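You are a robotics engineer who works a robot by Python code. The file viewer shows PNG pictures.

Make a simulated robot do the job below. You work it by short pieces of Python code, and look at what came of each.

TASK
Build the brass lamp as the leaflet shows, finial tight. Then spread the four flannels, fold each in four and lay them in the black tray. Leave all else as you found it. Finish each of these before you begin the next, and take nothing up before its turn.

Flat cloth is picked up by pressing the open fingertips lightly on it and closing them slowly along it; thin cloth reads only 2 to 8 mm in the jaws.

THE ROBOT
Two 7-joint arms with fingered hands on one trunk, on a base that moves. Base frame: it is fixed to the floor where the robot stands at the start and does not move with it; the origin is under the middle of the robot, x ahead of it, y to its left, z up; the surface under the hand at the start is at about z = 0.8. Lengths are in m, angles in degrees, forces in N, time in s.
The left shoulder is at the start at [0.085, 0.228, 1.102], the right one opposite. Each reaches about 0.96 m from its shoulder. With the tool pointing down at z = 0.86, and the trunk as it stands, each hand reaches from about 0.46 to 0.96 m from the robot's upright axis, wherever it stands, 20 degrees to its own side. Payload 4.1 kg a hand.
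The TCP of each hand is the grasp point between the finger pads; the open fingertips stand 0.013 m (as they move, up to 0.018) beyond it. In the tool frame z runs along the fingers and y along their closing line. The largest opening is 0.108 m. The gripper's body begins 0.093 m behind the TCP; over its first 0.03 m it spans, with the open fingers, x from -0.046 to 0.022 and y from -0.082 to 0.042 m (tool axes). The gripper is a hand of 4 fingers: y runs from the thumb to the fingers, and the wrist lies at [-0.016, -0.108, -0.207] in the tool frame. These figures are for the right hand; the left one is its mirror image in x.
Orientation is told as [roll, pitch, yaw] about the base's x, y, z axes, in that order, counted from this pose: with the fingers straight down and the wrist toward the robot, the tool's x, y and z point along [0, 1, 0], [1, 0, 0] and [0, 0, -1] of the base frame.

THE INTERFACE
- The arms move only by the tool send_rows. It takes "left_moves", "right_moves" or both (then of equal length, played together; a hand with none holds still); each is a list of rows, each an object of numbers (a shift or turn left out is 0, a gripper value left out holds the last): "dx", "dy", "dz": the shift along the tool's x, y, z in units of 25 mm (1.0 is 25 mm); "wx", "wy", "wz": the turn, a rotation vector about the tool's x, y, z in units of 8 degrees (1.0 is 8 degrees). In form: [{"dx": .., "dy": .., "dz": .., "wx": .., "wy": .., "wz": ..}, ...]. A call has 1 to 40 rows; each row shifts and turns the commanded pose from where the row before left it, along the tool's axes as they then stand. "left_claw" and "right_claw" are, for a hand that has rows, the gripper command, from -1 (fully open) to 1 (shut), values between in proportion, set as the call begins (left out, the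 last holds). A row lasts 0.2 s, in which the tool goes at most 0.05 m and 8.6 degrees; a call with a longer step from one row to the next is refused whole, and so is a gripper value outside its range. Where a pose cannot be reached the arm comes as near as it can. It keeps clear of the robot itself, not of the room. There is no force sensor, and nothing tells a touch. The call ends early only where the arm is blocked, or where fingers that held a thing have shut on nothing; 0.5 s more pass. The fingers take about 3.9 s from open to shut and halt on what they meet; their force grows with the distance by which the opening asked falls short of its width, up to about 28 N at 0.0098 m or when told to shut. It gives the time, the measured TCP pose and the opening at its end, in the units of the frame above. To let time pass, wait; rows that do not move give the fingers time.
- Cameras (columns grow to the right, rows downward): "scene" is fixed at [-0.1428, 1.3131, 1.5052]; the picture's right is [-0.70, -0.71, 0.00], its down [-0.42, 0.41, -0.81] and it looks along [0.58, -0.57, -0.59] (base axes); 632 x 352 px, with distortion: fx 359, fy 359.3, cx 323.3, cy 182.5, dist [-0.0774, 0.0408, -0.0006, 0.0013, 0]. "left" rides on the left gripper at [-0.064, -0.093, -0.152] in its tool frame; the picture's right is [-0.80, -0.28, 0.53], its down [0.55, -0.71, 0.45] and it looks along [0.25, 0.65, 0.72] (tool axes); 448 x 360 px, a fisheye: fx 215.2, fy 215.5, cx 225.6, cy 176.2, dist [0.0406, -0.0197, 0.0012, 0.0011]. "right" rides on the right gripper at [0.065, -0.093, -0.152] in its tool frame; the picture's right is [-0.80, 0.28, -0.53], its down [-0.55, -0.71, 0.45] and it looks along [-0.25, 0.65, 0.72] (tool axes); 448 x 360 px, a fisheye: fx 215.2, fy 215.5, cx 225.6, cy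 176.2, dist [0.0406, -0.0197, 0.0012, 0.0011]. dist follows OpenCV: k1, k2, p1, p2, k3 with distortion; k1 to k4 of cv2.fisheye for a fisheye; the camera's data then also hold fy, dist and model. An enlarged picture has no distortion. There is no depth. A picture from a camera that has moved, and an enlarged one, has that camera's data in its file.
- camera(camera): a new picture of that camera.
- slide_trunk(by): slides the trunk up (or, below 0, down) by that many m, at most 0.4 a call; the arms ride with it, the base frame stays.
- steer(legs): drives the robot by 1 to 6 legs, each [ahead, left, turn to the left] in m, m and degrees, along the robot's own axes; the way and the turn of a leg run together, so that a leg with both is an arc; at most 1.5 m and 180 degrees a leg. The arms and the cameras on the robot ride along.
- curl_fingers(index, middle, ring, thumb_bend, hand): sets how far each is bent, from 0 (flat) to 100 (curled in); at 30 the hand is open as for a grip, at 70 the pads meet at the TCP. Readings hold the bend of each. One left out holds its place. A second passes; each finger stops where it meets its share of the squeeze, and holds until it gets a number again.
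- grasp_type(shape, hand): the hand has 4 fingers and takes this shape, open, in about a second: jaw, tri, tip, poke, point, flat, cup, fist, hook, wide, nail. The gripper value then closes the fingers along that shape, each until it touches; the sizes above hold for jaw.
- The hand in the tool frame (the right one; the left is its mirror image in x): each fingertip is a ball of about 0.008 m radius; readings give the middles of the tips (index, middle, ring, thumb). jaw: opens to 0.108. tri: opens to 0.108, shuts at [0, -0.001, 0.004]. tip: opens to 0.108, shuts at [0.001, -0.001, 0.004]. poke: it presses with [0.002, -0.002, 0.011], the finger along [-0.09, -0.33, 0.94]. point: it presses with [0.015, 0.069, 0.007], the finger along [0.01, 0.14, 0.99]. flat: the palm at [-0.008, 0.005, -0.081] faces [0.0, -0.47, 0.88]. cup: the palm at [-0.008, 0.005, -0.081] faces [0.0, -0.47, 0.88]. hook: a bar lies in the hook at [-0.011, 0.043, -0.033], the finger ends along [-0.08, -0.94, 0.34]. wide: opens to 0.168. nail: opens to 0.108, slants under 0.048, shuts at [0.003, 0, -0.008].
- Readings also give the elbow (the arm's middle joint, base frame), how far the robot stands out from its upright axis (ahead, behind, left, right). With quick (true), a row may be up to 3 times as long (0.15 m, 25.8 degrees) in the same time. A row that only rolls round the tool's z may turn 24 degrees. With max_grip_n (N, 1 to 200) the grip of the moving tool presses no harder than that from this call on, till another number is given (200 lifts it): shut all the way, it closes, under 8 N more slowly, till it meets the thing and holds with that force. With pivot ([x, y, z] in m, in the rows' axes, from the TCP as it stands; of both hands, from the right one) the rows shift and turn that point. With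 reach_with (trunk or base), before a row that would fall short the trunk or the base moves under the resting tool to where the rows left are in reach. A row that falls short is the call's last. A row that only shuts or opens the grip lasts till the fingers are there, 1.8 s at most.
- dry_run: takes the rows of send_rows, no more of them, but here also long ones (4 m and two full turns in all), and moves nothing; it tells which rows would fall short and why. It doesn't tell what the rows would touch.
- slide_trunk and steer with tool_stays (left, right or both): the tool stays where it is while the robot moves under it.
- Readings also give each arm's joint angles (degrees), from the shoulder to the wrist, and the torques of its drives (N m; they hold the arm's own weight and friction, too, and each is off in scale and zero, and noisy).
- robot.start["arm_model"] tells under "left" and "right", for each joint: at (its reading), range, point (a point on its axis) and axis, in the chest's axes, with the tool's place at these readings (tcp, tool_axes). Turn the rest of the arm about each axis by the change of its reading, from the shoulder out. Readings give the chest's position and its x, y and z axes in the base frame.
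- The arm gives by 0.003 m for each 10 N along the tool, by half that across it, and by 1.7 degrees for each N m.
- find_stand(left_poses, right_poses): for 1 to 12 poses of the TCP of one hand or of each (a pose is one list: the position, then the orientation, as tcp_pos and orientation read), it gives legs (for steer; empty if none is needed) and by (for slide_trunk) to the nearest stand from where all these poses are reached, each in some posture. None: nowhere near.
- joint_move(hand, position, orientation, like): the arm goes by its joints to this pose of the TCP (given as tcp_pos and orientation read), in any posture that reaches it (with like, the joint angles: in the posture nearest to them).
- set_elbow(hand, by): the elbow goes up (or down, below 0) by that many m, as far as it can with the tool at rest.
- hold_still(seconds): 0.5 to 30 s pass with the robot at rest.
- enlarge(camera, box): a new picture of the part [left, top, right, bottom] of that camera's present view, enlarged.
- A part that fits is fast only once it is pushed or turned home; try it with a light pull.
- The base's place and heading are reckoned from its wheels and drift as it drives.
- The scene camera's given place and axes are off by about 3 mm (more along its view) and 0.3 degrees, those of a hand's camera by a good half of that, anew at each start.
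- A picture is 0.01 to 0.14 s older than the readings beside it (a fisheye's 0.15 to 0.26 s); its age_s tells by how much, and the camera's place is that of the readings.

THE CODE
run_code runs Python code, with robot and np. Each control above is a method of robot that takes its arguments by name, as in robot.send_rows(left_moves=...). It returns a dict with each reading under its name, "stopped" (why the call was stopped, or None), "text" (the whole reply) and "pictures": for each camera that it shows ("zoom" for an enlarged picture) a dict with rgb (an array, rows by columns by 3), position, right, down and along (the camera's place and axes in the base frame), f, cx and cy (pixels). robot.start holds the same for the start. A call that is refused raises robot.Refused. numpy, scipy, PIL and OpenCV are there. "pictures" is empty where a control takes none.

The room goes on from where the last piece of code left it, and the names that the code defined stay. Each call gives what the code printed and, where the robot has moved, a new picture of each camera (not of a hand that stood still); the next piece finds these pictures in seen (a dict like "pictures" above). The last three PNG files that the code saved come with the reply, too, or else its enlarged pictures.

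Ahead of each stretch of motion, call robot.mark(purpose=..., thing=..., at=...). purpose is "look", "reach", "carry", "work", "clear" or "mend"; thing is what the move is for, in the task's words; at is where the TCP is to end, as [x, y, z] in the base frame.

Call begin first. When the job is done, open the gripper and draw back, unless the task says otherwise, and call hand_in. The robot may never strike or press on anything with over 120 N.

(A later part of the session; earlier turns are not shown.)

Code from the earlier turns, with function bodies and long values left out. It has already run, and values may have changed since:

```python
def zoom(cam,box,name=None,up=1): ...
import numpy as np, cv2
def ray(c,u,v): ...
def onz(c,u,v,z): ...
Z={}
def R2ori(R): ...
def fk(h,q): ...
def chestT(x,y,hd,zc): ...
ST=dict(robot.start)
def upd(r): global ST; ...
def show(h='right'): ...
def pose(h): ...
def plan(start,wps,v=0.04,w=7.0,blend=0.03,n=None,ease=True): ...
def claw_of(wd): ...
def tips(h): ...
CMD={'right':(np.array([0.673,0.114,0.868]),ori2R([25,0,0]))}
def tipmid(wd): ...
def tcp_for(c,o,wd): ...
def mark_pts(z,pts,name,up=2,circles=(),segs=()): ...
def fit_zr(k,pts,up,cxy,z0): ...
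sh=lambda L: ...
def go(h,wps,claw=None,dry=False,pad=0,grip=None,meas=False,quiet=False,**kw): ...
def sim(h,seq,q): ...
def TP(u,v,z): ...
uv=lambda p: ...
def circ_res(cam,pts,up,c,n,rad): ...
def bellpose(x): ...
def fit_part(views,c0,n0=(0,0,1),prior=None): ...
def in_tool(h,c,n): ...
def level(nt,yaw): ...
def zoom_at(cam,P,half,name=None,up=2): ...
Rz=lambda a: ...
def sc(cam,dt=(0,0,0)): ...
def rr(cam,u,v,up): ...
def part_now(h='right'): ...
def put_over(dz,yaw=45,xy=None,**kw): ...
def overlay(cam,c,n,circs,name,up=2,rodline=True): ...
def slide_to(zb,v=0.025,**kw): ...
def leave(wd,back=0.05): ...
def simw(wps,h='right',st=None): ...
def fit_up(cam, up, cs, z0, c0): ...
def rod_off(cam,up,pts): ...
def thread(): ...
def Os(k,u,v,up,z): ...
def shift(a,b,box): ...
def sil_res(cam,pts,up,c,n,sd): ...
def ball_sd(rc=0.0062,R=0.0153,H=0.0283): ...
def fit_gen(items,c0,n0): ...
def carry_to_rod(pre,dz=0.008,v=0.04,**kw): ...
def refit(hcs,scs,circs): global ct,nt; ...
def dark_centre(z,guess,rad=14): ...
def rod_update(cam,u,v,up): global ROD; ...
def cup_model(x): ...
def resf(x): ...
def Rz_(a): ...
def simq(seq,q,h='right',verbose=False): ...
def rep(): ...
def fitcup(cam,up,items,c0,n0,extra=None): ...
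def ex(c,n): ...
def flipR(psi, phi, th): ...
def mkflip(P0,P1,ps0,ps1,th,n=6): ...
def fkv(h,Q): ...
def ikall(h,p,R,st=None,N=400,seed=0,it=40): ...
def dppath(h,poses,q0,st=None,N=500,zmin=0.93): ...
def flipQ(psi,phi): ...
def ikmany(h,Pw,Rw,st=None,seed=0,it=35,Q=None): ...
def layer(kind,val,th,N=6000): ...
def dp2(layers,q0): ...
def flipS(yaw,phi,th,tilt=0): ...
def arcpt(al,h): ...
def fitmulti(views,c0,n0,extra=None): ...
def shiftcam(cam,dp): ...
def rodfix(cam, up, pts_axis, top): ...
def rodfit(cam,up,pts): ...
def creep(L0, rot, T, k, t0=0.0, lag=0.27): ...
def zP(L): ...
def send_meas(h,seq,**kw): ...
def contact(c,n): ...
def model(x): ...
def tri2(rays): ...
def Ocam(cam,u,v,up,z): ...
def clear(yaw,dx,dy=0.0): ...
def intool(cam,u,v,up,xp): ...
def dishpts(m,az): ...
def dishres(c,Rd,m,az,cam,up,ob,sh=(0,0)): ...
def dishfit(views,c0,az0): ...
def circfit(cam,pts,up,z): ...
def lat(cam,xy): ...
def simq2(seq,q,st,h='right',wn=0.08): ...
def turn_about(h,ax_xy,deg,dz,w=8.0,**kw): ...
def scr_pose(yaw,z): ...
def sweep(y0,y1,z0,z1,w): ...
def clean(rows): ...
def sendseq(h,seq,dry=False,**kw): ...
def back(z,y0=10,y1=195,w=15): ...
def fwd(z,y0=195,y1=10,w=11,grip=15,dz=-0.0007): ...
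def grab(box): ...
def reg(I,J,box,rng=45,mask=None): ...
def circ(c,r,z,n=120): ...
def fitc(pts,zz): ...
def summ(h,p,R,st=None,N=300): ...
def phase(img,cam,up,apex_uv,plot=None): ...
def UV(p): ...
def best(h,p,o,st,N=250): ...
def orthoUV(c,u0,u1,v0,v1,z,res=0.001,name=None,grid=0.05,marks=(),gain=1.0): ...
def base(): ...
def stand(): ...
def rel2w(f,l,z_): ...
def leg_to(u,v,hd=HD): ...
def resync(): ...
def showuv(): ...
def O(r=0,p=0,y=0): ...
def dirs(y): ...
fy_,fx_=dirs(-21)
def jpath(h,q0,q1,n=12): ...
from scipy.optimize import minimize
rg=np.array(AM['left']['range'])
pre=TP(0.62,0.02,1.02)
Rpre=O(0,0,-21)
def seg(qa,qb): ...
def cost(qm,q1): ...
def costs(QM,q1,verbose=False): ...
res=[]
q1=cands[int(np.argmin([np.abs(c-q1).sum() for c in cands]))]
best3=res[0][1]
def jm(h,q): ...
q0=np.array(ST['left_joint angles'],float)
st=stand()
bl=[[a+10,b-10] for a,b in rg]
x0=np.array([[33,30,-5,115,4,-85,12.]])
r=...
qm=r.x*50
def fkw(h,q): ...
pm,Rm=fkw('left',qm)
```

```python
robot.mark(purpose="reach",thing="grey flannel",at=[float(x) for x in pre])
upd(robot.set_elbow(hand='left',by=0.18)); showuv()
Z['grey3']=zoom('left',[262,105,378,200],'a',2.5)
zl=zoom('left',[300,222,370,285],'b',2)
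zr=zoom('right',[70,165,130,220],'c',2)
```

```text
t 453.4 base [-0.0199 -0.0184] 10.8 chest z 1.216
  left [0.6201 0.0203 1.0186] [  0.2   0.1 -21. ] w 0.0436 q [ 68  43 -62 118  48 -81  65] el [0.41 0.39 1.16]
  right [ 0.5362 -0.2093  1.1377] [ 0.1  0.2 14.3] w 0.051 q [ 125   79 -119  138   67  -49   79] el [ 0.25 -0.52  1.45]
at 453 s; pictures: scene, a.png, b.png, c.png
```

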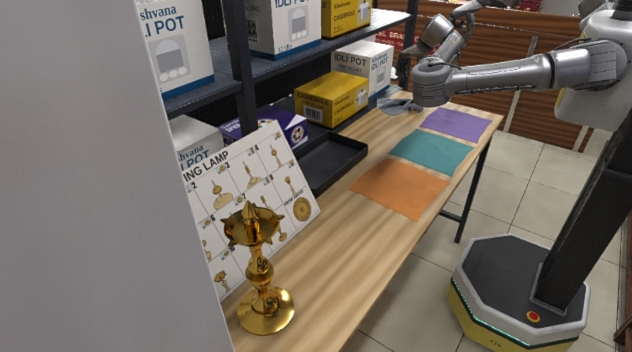

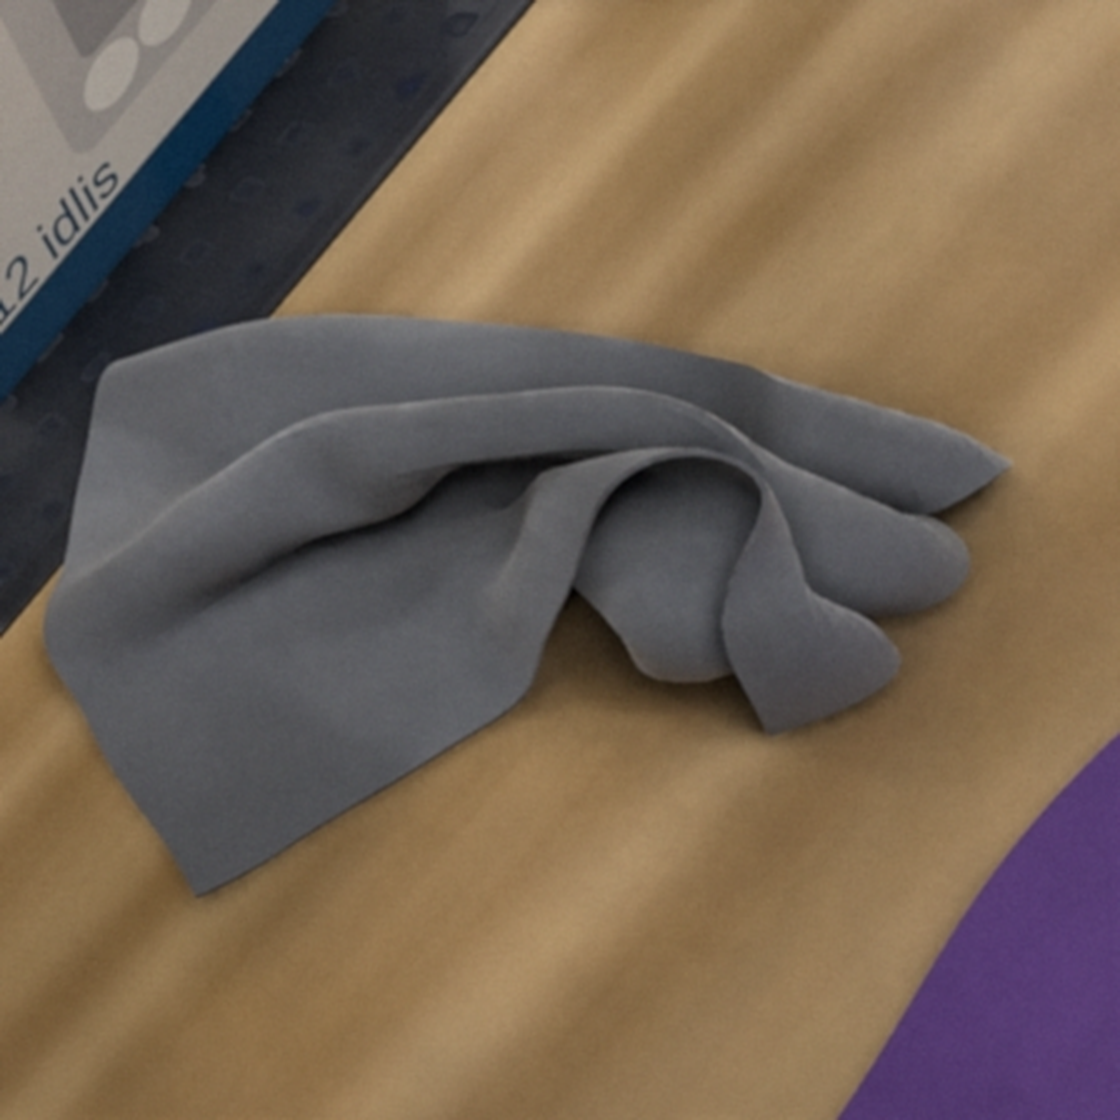

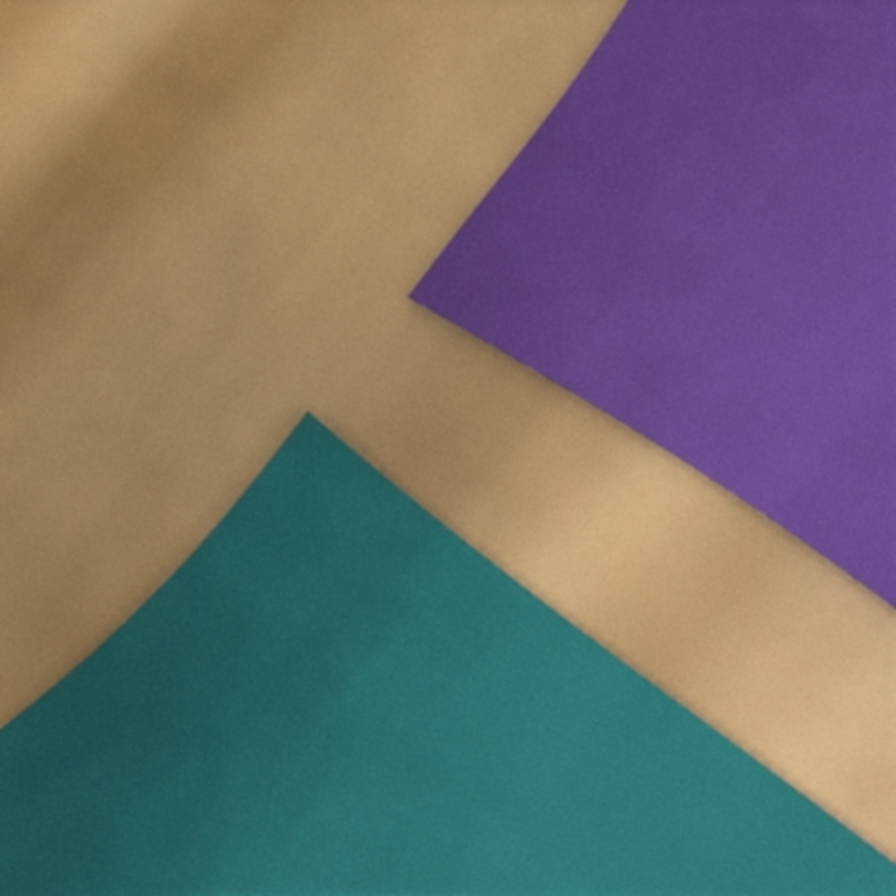

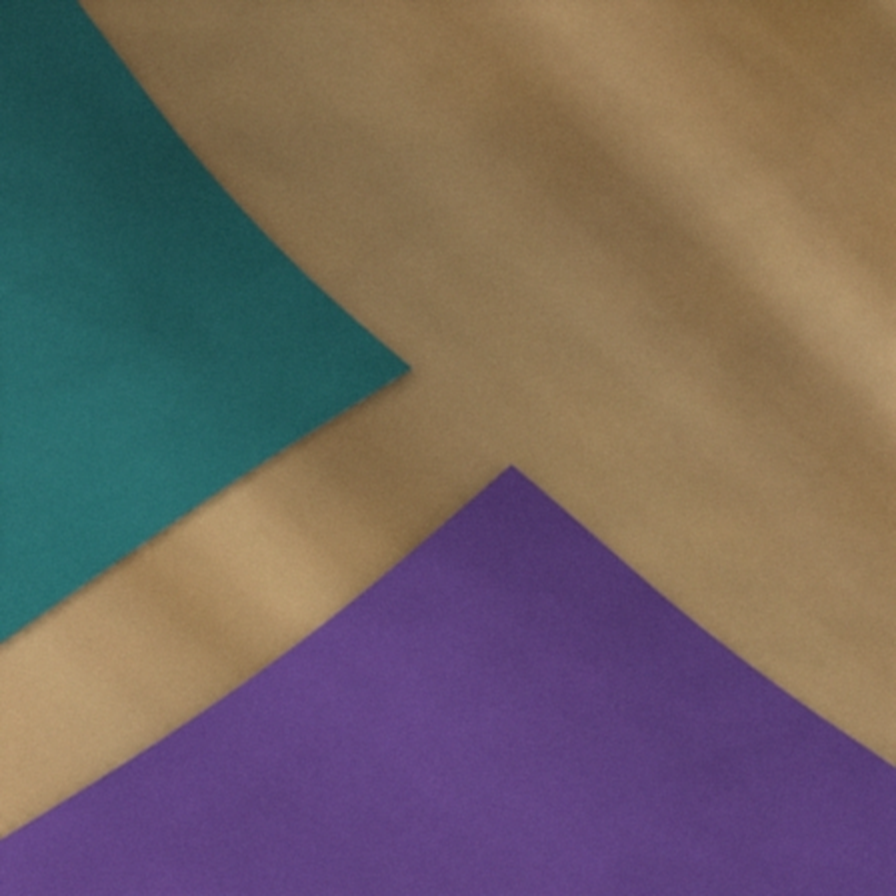

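```python
def rp(c,u,v,up): return ray(c,(u+0.5)/up-0.5,(v+0.5)/up-0.5)
def tri_(a,b):
    X=tri2([a,b]); return UV(X), round(1000*np.linalg.norm(np.cross(X-a[0],a[1])),1)
print('teal',tri_(rp(zl,308,411,2),rp(zr,411,368,2)))
print('purple',tri_(rp(zl,408,296,2),rp(zr,511,465,2)))
print('A',tri_(rp(Z['grey3'],197,893,2.5),rp(Z['grey2'],181,238,2.5)))
print('C',tri_(rp(Z['grey3'],1012,464,2.5),rp(Z['grey2'],497,1008,2.5)))
print('D',tri_(rp(Z['grey3'],772,733,2.5),rp(Z['grey2'],245,765,2.5)))
print('A left only',UV(onz(Z['grey3'],197/2.5,893/2.5,0.802)))
```

```text
teal (array([ 0.572 , -0.0129,  0.8169]), np.float64(0.4))
purple (array([ 0.5721, -0.0383,  0.8143]), np.float64(0.4))
A (array([ 0.7035, -0.0576,  0.822 ]), np.float64(1.1))
C (array([ 0.6268, -0.2312,  0.8128]), np.float64(1.1))
D (array([ 0.6281, -0.1554,  0.8136]), np.float64(0.4))
A left only [ 0.7129 -0.0603  0.802 ]
at 453 s; pictures: none, as the robot has not moved
```

```python
Auv=np.array([0.711,-0.058]); cA=Auv+0.036*fy_-0.022*fx_
tgt=TP(cA[0],cA[1],0.86)
robot.mark(purpose="reach",thing="grey flannel",at=[float(x) for x in tgt])
CMD['left']=pose('left')
go('left',[(TP(cA[0]-0.01,cA[1]+0.01,0.92),O(0,-1.5,-21)),(tgt,O(0,-1.5,-21))],v=0.04,blend=0.04,quiet=True); showuv()
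Z['grey4']=zoom('left',[190,150,330,290],'a',2.5)
```

```text
err mm [-0.  -0.6  1.1] deg [ 0.04  0.2  -0.2 ] torq [24.61, 6.16, 9.26, 3.51, -1.31, 0.75, -0.01]
t 455.2 base [-0.0199 -0.0184] 10.8 chest z 1.2159
  left [ 0.7366 -0.092   0.8611] [  0.   -1.3 -21.2] w 0.0436 q [ 67  18 -73  74  38 -58  58] el [0.43 0.24 1.09]
  right [ 0.5362 -0.2096  1.1378] [ 0.1  0.1 14.3] w 0.051 q [ 125   79 -119  138   67  -49   79] el [ 0.25 -0.52  1.45]
at 455 s; pictures: scene, left, a.png
```

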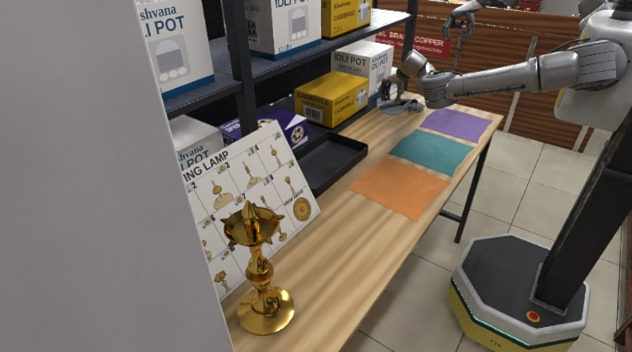

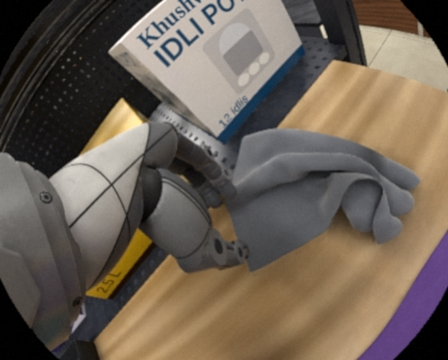

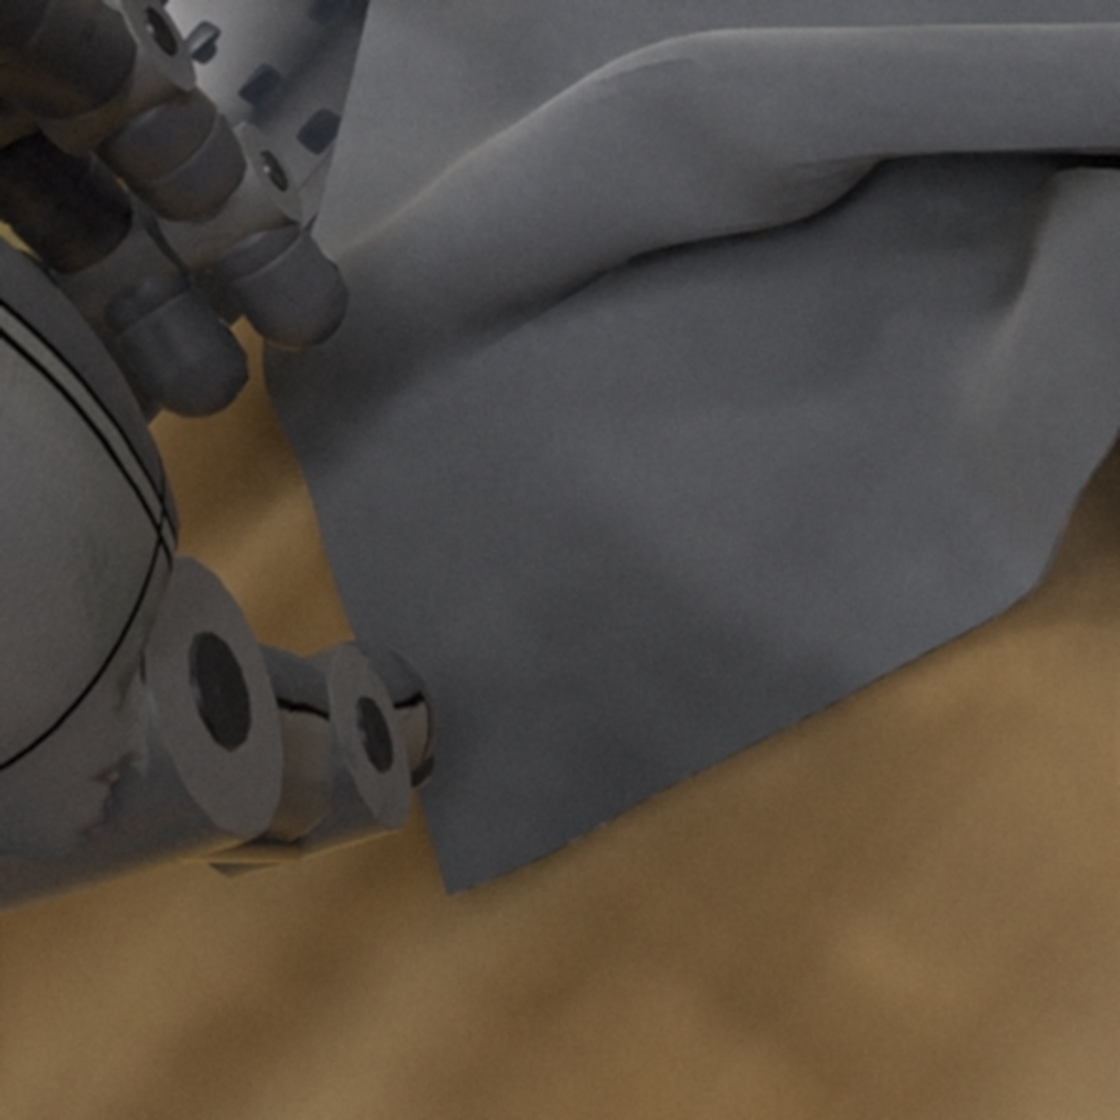

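```python
print('A',tri_(rp(Z['grey3'],197,893,2.5),rp(Z['grey4'],447,893,2.5)), tri_(rp(Z['grey2'],181,238,2.5),rp(Z['grey4'],447,893,2.5)))
Z['grey5']=zoom('left',[330,150,435,255],'a',2.5)
print(UV(Z['grey3']['position']),UV(Z['grey4']['position']))
for z_ in (0.802,0.808,0.815): print(z_,UV(onz(Z['grey4'],447/2.5,893/2.5,z_)),UV(onz(Z['grey3'],197/2.5,893/2.5,z_)),UV(onz(Z['grey2'],181/2.5,238/2.5,z_)))
```

```text
A (array([ 0.7131, -0.0599,  0.8041]), np.float64(0.9)) (array([ 0.7204, -0.0535,  0.7926]), np.float64(2.8))
[ 0.5107 -0.0073  1.17  ] [ 0.624  -0.1176  1.0104]
0.802 [ 0.7149 -0.059   0.802 ] [ 0.7129 -0.0603  0.802 ] [ 0.7164 -0.0532  0.802 ]
0.808 [ 0.7122 -0.0607  0.808 ] [ 0.7096 -0.0594  0.808 ] [ 0.7129 -0.0546  0.808 ]
0.815 [ 0.7092 -0.0626  0.815 ] [ 0.7058 -0.0584  0.815 ] [ 0.7089 -0.0562  0.815 ]
at 455 s; pictures: a.png
```

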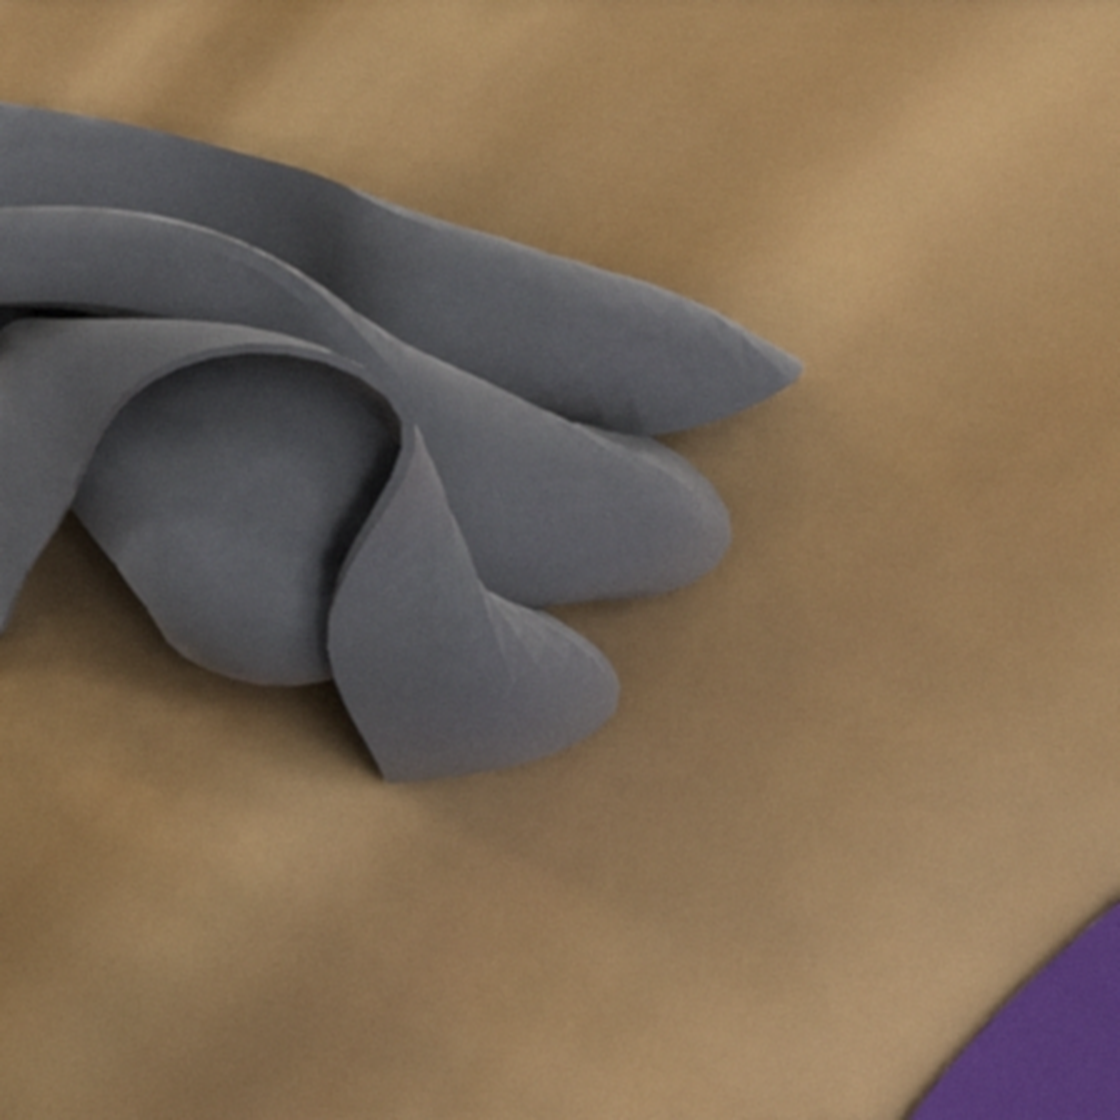

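```python
Auv=np.array([0.7135,-0.0595]); cA=Auv+0.037*fy_-0.022*fx_
tgt=TP(cA[0],cA[1],0.8135)
robot.mark(purpose="reach",thing="grey flannel",at=[float(x) for x in tgt])
go('left',[(TP(cA[0],cA[1],0.825),None),(tgt,None)],v=0.012,blend=0.005)
print(np.round([UV(t) for t in tips('left')],4))
zoom('left',[170,150,310,290],'a',2)
```

```text
err mm [ 0.4 -0.5  1. ] deg [ 0.04  0.2  -0.2 ] torq [25.06, 5.43, 8.63, 3.68, -1.24, 0.61, -0.07]
t 456.6 left pos [0.7448, 0.0478, 0.8145] ori [0.0, -1.3, -10.3] w 0.0436 bend [54.0, 55.0, 55.0, 53.0]
  tips [[-0.0077, 0.0287, 0.0043], [0.0098, 0.0289, 0.0037], [0.0272, 0.0286, 0.0], [0.002, -0.0292, 0.0026]]
  q [64.3, 15.1, -74.1, 67.4, 35.0, -53.3, 56.9] elbow [0.369, 0.298, 1.064] chest [-0.0103, -0.02, 1.2159]
[[ 0.7645 -0.1115  0.8109]
 [ 0.771  -0.0952  0.8115]
 [ 0.7769 -0.0789  0.8151]
 [ 0.714  -0.0815  0.8112]]
at 457 s; pictures: scene, left, a.png
```

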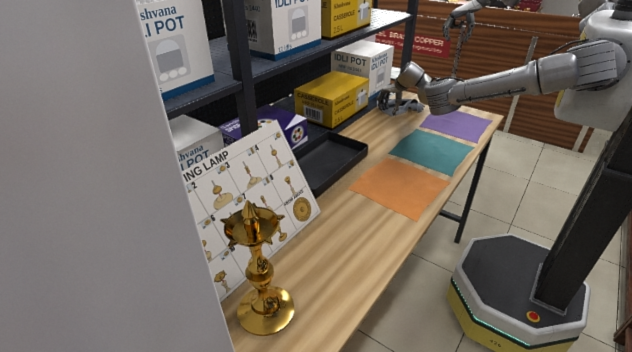

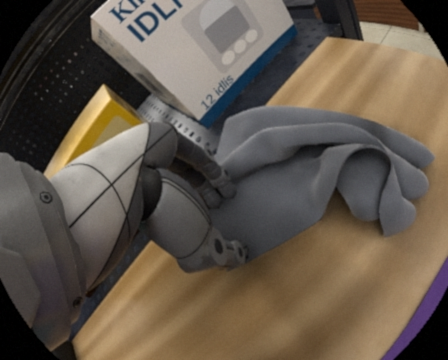

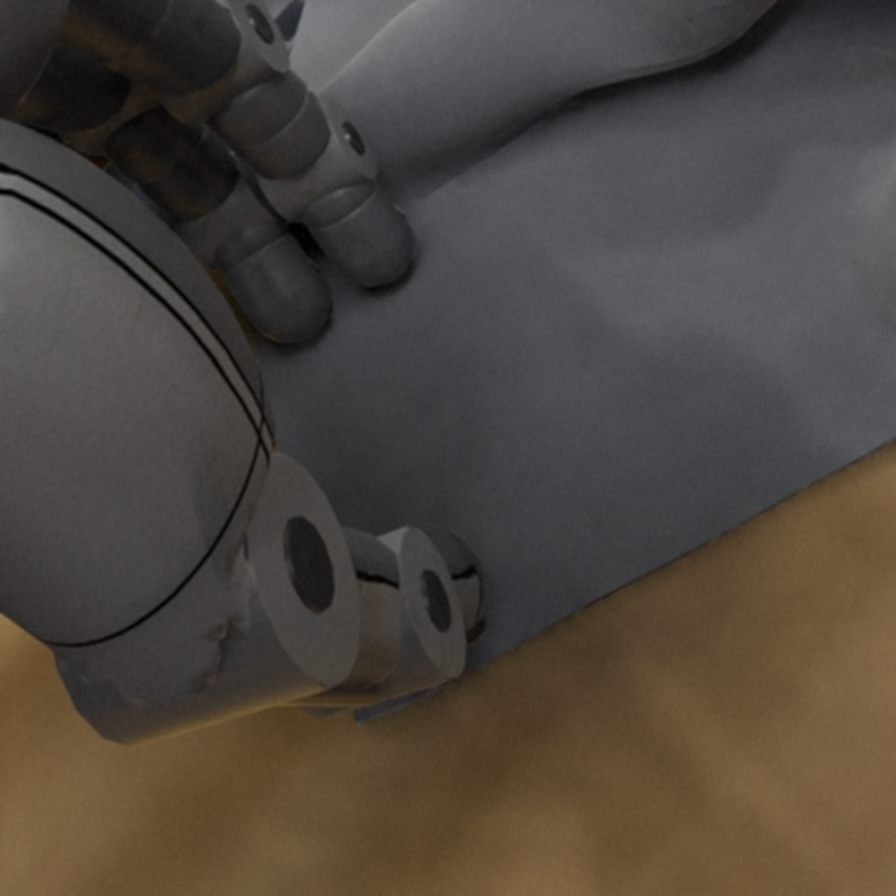

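```python
tgt=TP(cA[0],cA[1],0.811)
robot.mark(purpose="reach",thing="grey flannel",at=[float(x) for x in tgt])
go('left',[(tgt,None)],v=0.012)
print(np.round([UV(t) for t in tips('left')],4))
zoom('left',[170,150,310,290],'a',2)
```

```text
err mm [ 0.4 -0.3  2.2] deg [ 0.04  0.2  -0.2 ] torq [22.81, 3.82, 7.39, 3.0, -0.71, 0.45, -0.04]
t 457.2 left pos [0.7448, 0.048, 0.8132] ori [0.0, -1.3, -10.3] w 0.0437 bend [54.0, 54.0, 55.0, 53.0]
  tips [[-0.0077, 0.0287, 0.0043], [0.0098, 0.0289, 0.0037], [0.0272, 0.0286, 0.0], [0.0019, -0.0285, 0.002]]
  q [64.2, 15.0, -74.1, 67.1, 35.0, -53.1, 56.7] elbow [0.369, 0.297, 1.063] chest [-0.0108, -0.0201, 1.216]
[[ 0.7645 -0.1113  0.8096]
 [ 0.771  -0.095   0.8102]
 [ 0.7769 -0.0787  0.8138]
 [ 0.7146 -0.0816  0.8106]]
at 457 s; pictures: scene, a.png
```

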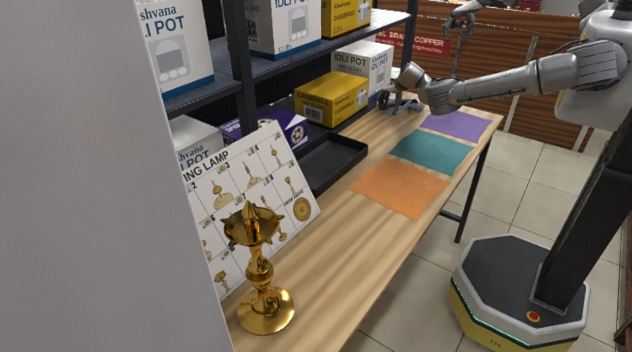

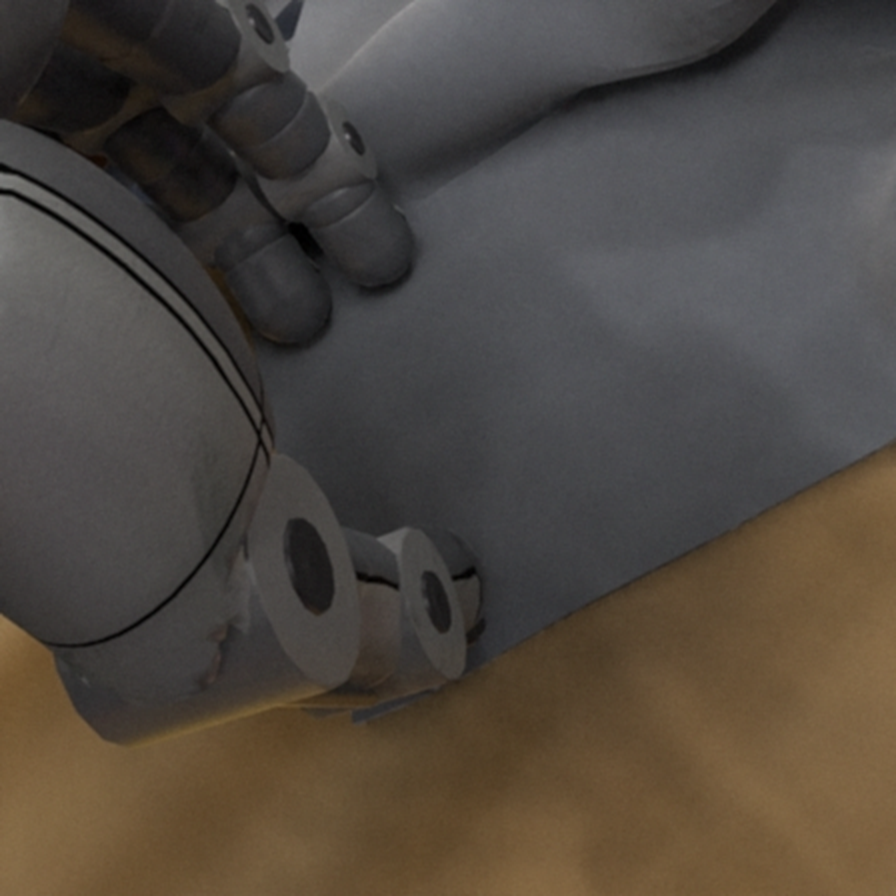

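```python
robot.mark(purpose="work",thing="grey flannel",at=[float(x) for x in tgt])
r=upd(robot.send_rows(left_moves=[{}]*7,left_claw=1)); show('left'); print(ST['left_joint torques'])
print(np.round([UV(t) for t in tips('left')],4))
zoom('left',[170,150,310,290],'a',2)
```

```text
t 461.3 left pos [0.7451, 0.0482, 0.8135] ori [0.0, -1.5, -10.3] w 0.0 bend [67.0, 74.0, 72.0, 70.0]
  tips [[-0.0106, 0.0052, 0.0053], [0.0115, -0.0081, 0.0001], [0.0267, -0.0008, 0.0005], [-0.0032, 0.0001, 0.0022]]
  q [64.1, 15.1, -74.1, 67.2, 34.8, -53.0, 56.9] elbow [0.369, 0.297, 1.063] chest [-0.0109, -0.02, 1.2159]
[22.78, 4.03, 7.21, 3.46, -0.56, 0.55, -0.04]
[[ 0.7419 -0.1054  0.8083]
 [ 0.7374 -0.0799  0.8132]
 [ 0.7497 -0.0684  0.813 ]
 [ 0.7398 -0.0966  0.8113]]
at 461 s; pictures: scene, left, a.png
```

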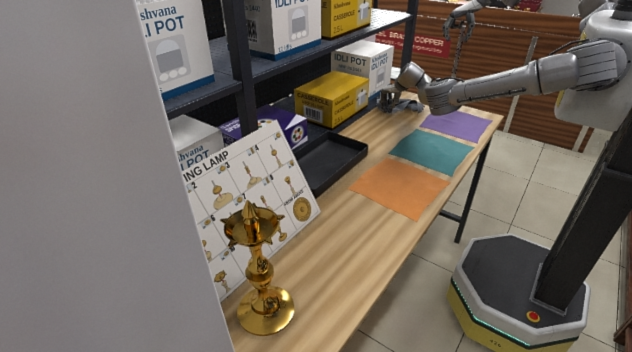

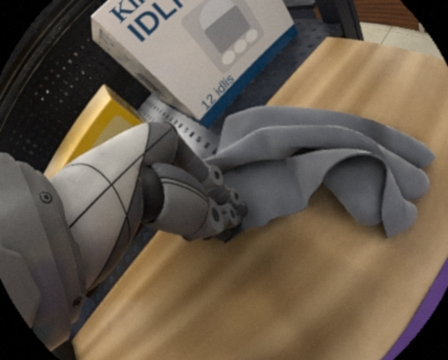

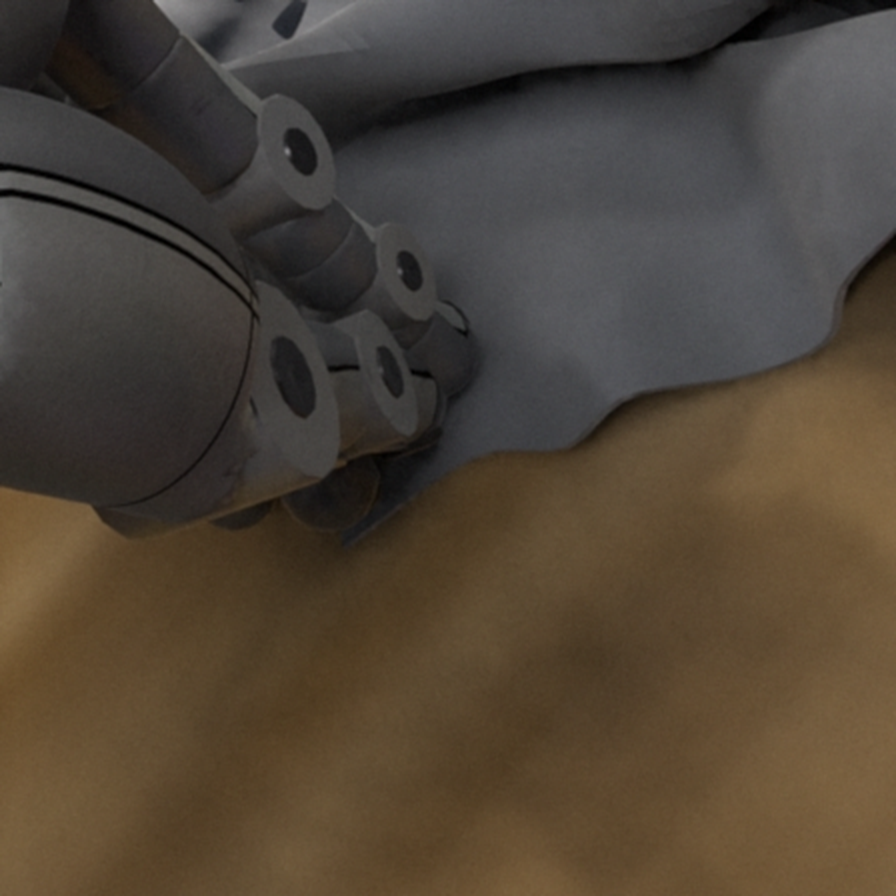

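```python
tgt=TP(cA[0],cA[1],0.84)
robot.mark(purpose="carry",thing="grey flannel",at=[float(x) for x in tgt])
go('left',[(tgt,None)],v=0.012,pad=1)
zoom('left',[170,130,330,290],'a',2)
zoom('right',[125,140,235,245],'b',2)
zoom('scene',[368,80,440,124],'c',2)
```

```text
err mm [ 0.7 -0.2  0.4] deg [ 0.02  0.1  -0.2 ] torq [25.18, 4.79, 8.99, 3.11, -1.09, 0.68, -0.09]
t 462.8 left pos [0.7451, 0.0481, 0.8404] ori [0.0, -1.4, -10.3] w 0.0 bend [66.0, 73.0, 71.0, 70.0]
  tips [[-0.0099, 0.0082, 0.006], [0.0099, -0.0033, 0.0011], [0.0277, 0.004, -0.0001], [-0.0019, -0.0034, 0.0026]]
  q [65.6, 16.5, -72.6, 70.5, 36.2, -56.2, 56.5] elbow [0.373, 0.305, 1.075] chest [-0.0103, -0.0201, 1.2159]
at 463 s; pictures: scene, left, a.png, b.png, c.png
```

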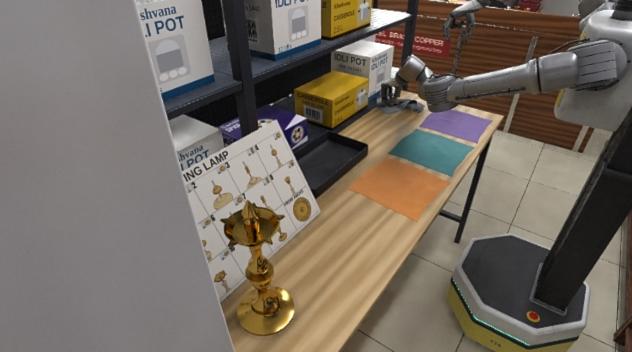

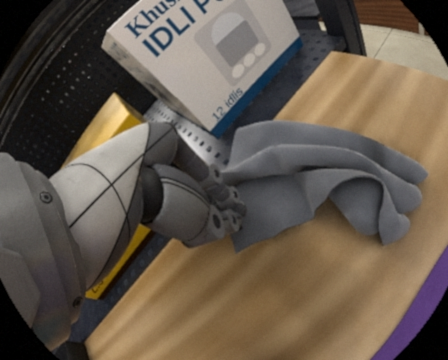

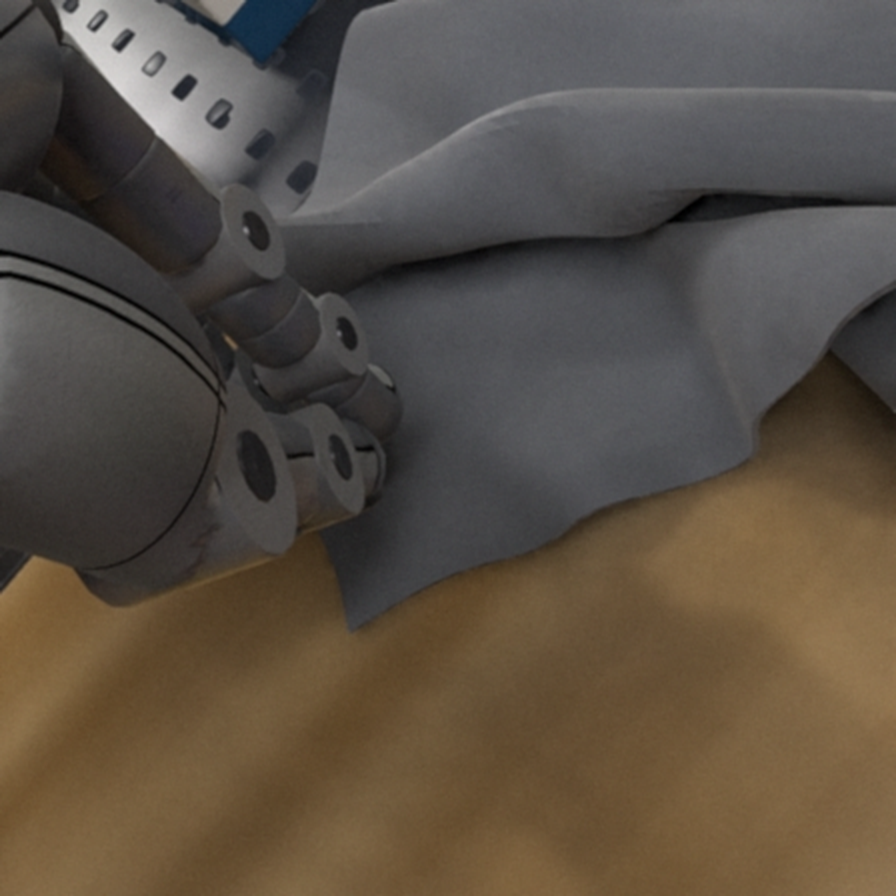

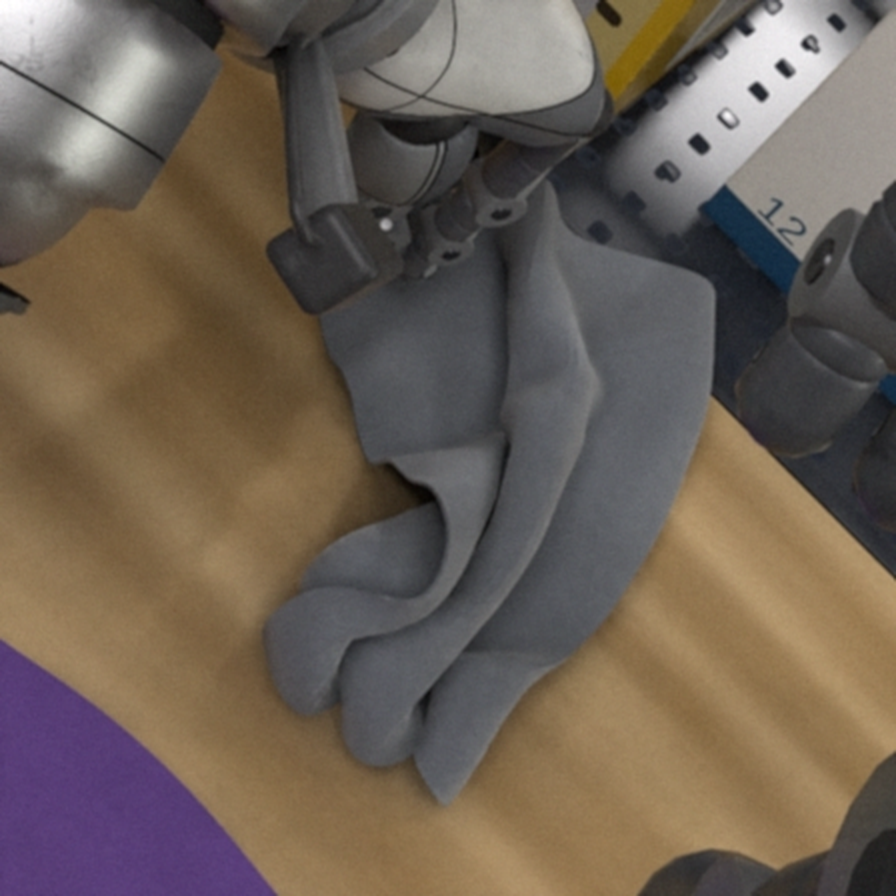

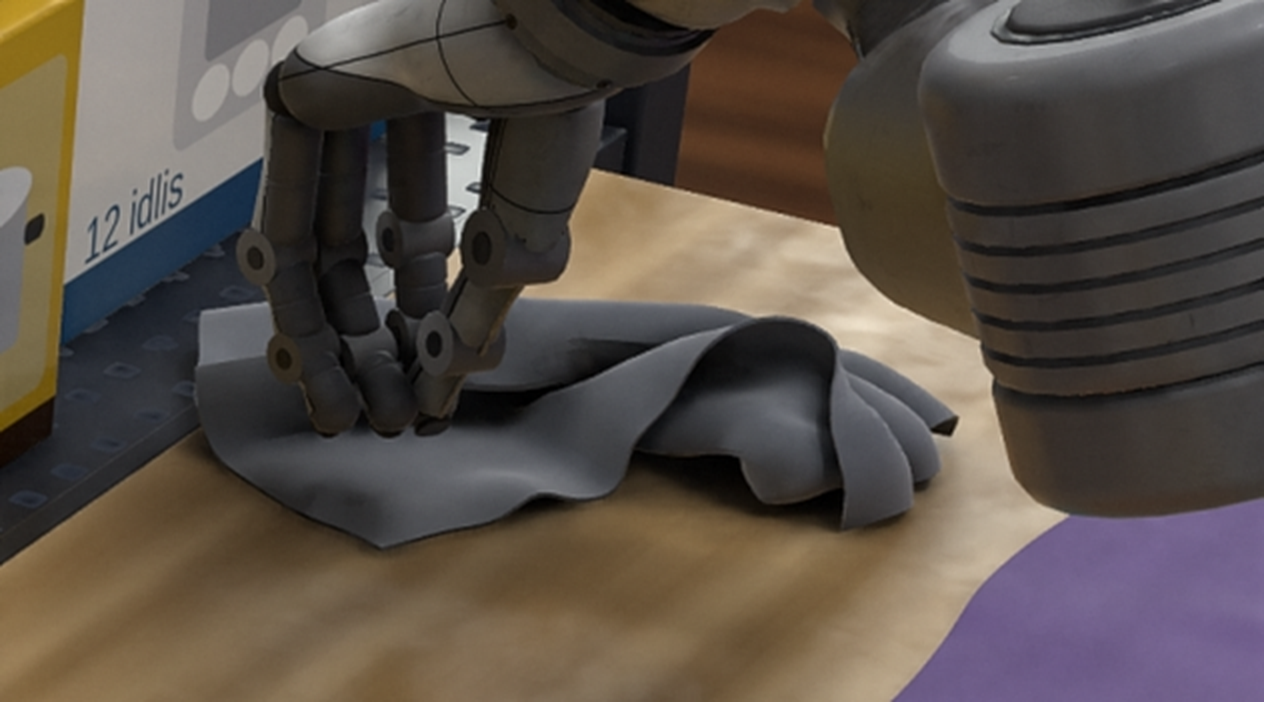

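```python
zg=zoom('left',[170,130,330,290])
print(UV(onz(zg,351/2,630/2,0.8025)),UV(onz(zg,575/2,525/2,0.8025)),UV(onz(zg,750/2,460/2,0.8025)),UV(onz(zg,322/2,535/2,0.8025)),'ridge foot',UV(onz(zg,400/2,268/2,0.8025)))
zoom('scene',[378,98,398,112],'c',2)
```

```text
[ 0.7348 -0.0685  0.8025] [ 0.7134 -0.1138  0.8025] [ 0.6968 -0.1425  0.8025] [ 0.7545 -0.0766  0.8025] ridge foot [ 0.7858 -0.1321  0.8025]
at 463 s; pictures: c.png
```

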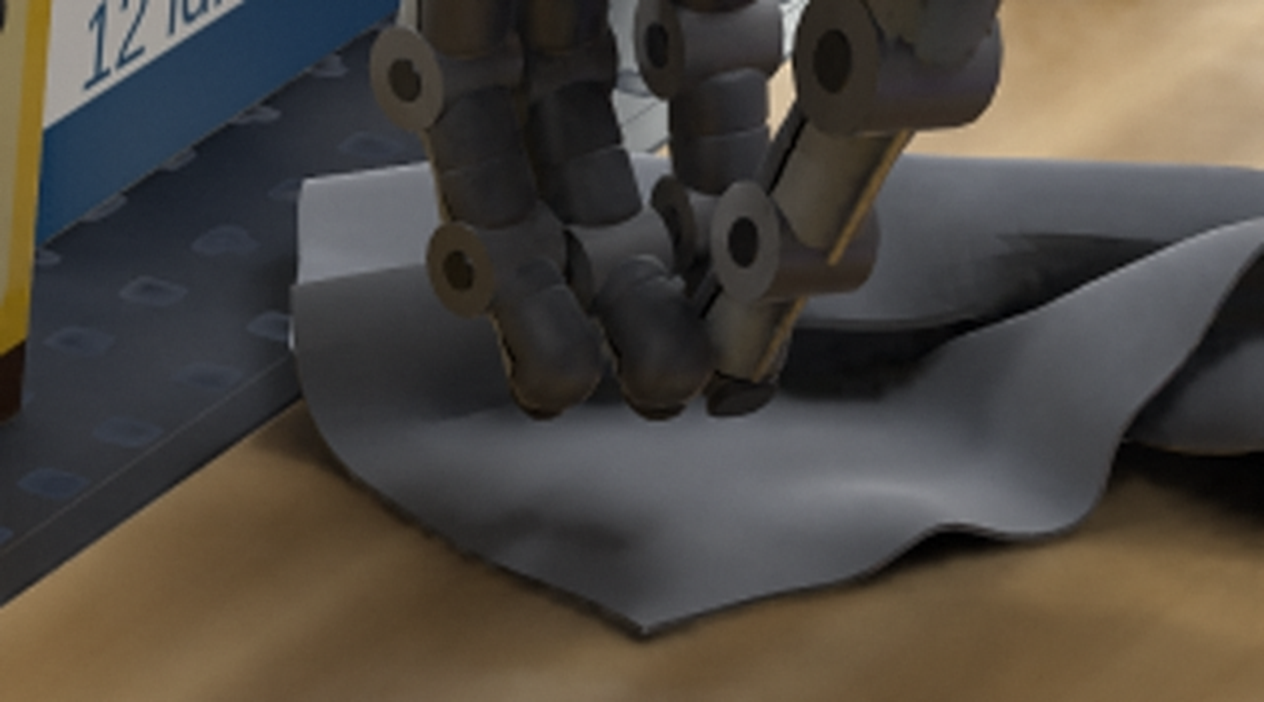

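```python
Auv=np.array([0.7348,-0.0685]); fy_,fx_=dirs(-22); cA=Auv+0.035*fy_-0.023*fx_
tgt=TP(cA[0],cA[1],0.8095)
robot.mark(purpose="mend",thing="grey flannel",at=[float(x) for x in tgt])
go('left',[(TP(cA[0],cA[1],0.835),O(0,1.5,-22))],claw=claw_of(0.038),v=0.005,pad=2)
go('left',[(tgt,None)],v=0.008)
print(np.round([UV(t) for t in tips('left')],4))
zoom('left',[170,150,310,290],'a',2); zoom('scene',[378,98,398,112],'c',2)
```

```text
err mm [ 1.3 -0.9  0.6] deg [-0.27 -0.35 -0.2 ] torq [25.19, 5.8, 7.93, 3.36, -1.16, 0.73, -0.04]
t 464.8 left pos [0.7657, 0.0415, 0.8356] ori [-0.2, 1.1, -11.3] w 0.0372 bend [56.0, 55.0, 56.0, 57.0]
  tips [[-0.0094, 0.0271, 0.0036], [0.0081, 0.0272, 0.0051], [0.027, 0.0274, -0.0008], [0.0016, -0.0266, 0.0028]]
  q [69.0, 12.5, -73.8, 60.5, 43.9, -52.8, 50.4] elbow [0.384, 0.274, 1.09] chest [-0.0102, -0.0202, 1.2164]
err mm [ 1.5 -0.8  4.2] deg [ 0.02 -0.41 -0.1 ] torq [19.5, 3.59, 4.66, 2.12, 0.09, -0.07, -0.14]
t 466.2 left pos [0.7659, 0.0416, 0.8137] ori [0.1, 1.1, -11.2] w 0.0374 bend [56.0, 56.0, 56.0, 57.0]
  tips [[-0.0094, 0.0271, 0.0036], [0.0086, 0.0256, 0.0039], [0.027, 0.0274, -0.0008], [0.0016, -0.0266, 0.0028]]
  q [67.8, 10.5, -74.5, 56.7, 43.0, -50.5, 49.6] elbow [0.381, 0.263, 1.079] chest [-0.0116, -0.0202, 1.2167]
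[[ 0.7815 -0.1228  0.8096]
 [ 0.7868 -0.1056  0.8093]
 [ 0.7955 -0.0893  0.814 ]
 [ 0.7359 -0.0925  0.8114]]
at 466 s; pictures: scene, left, a.png, c.png
```

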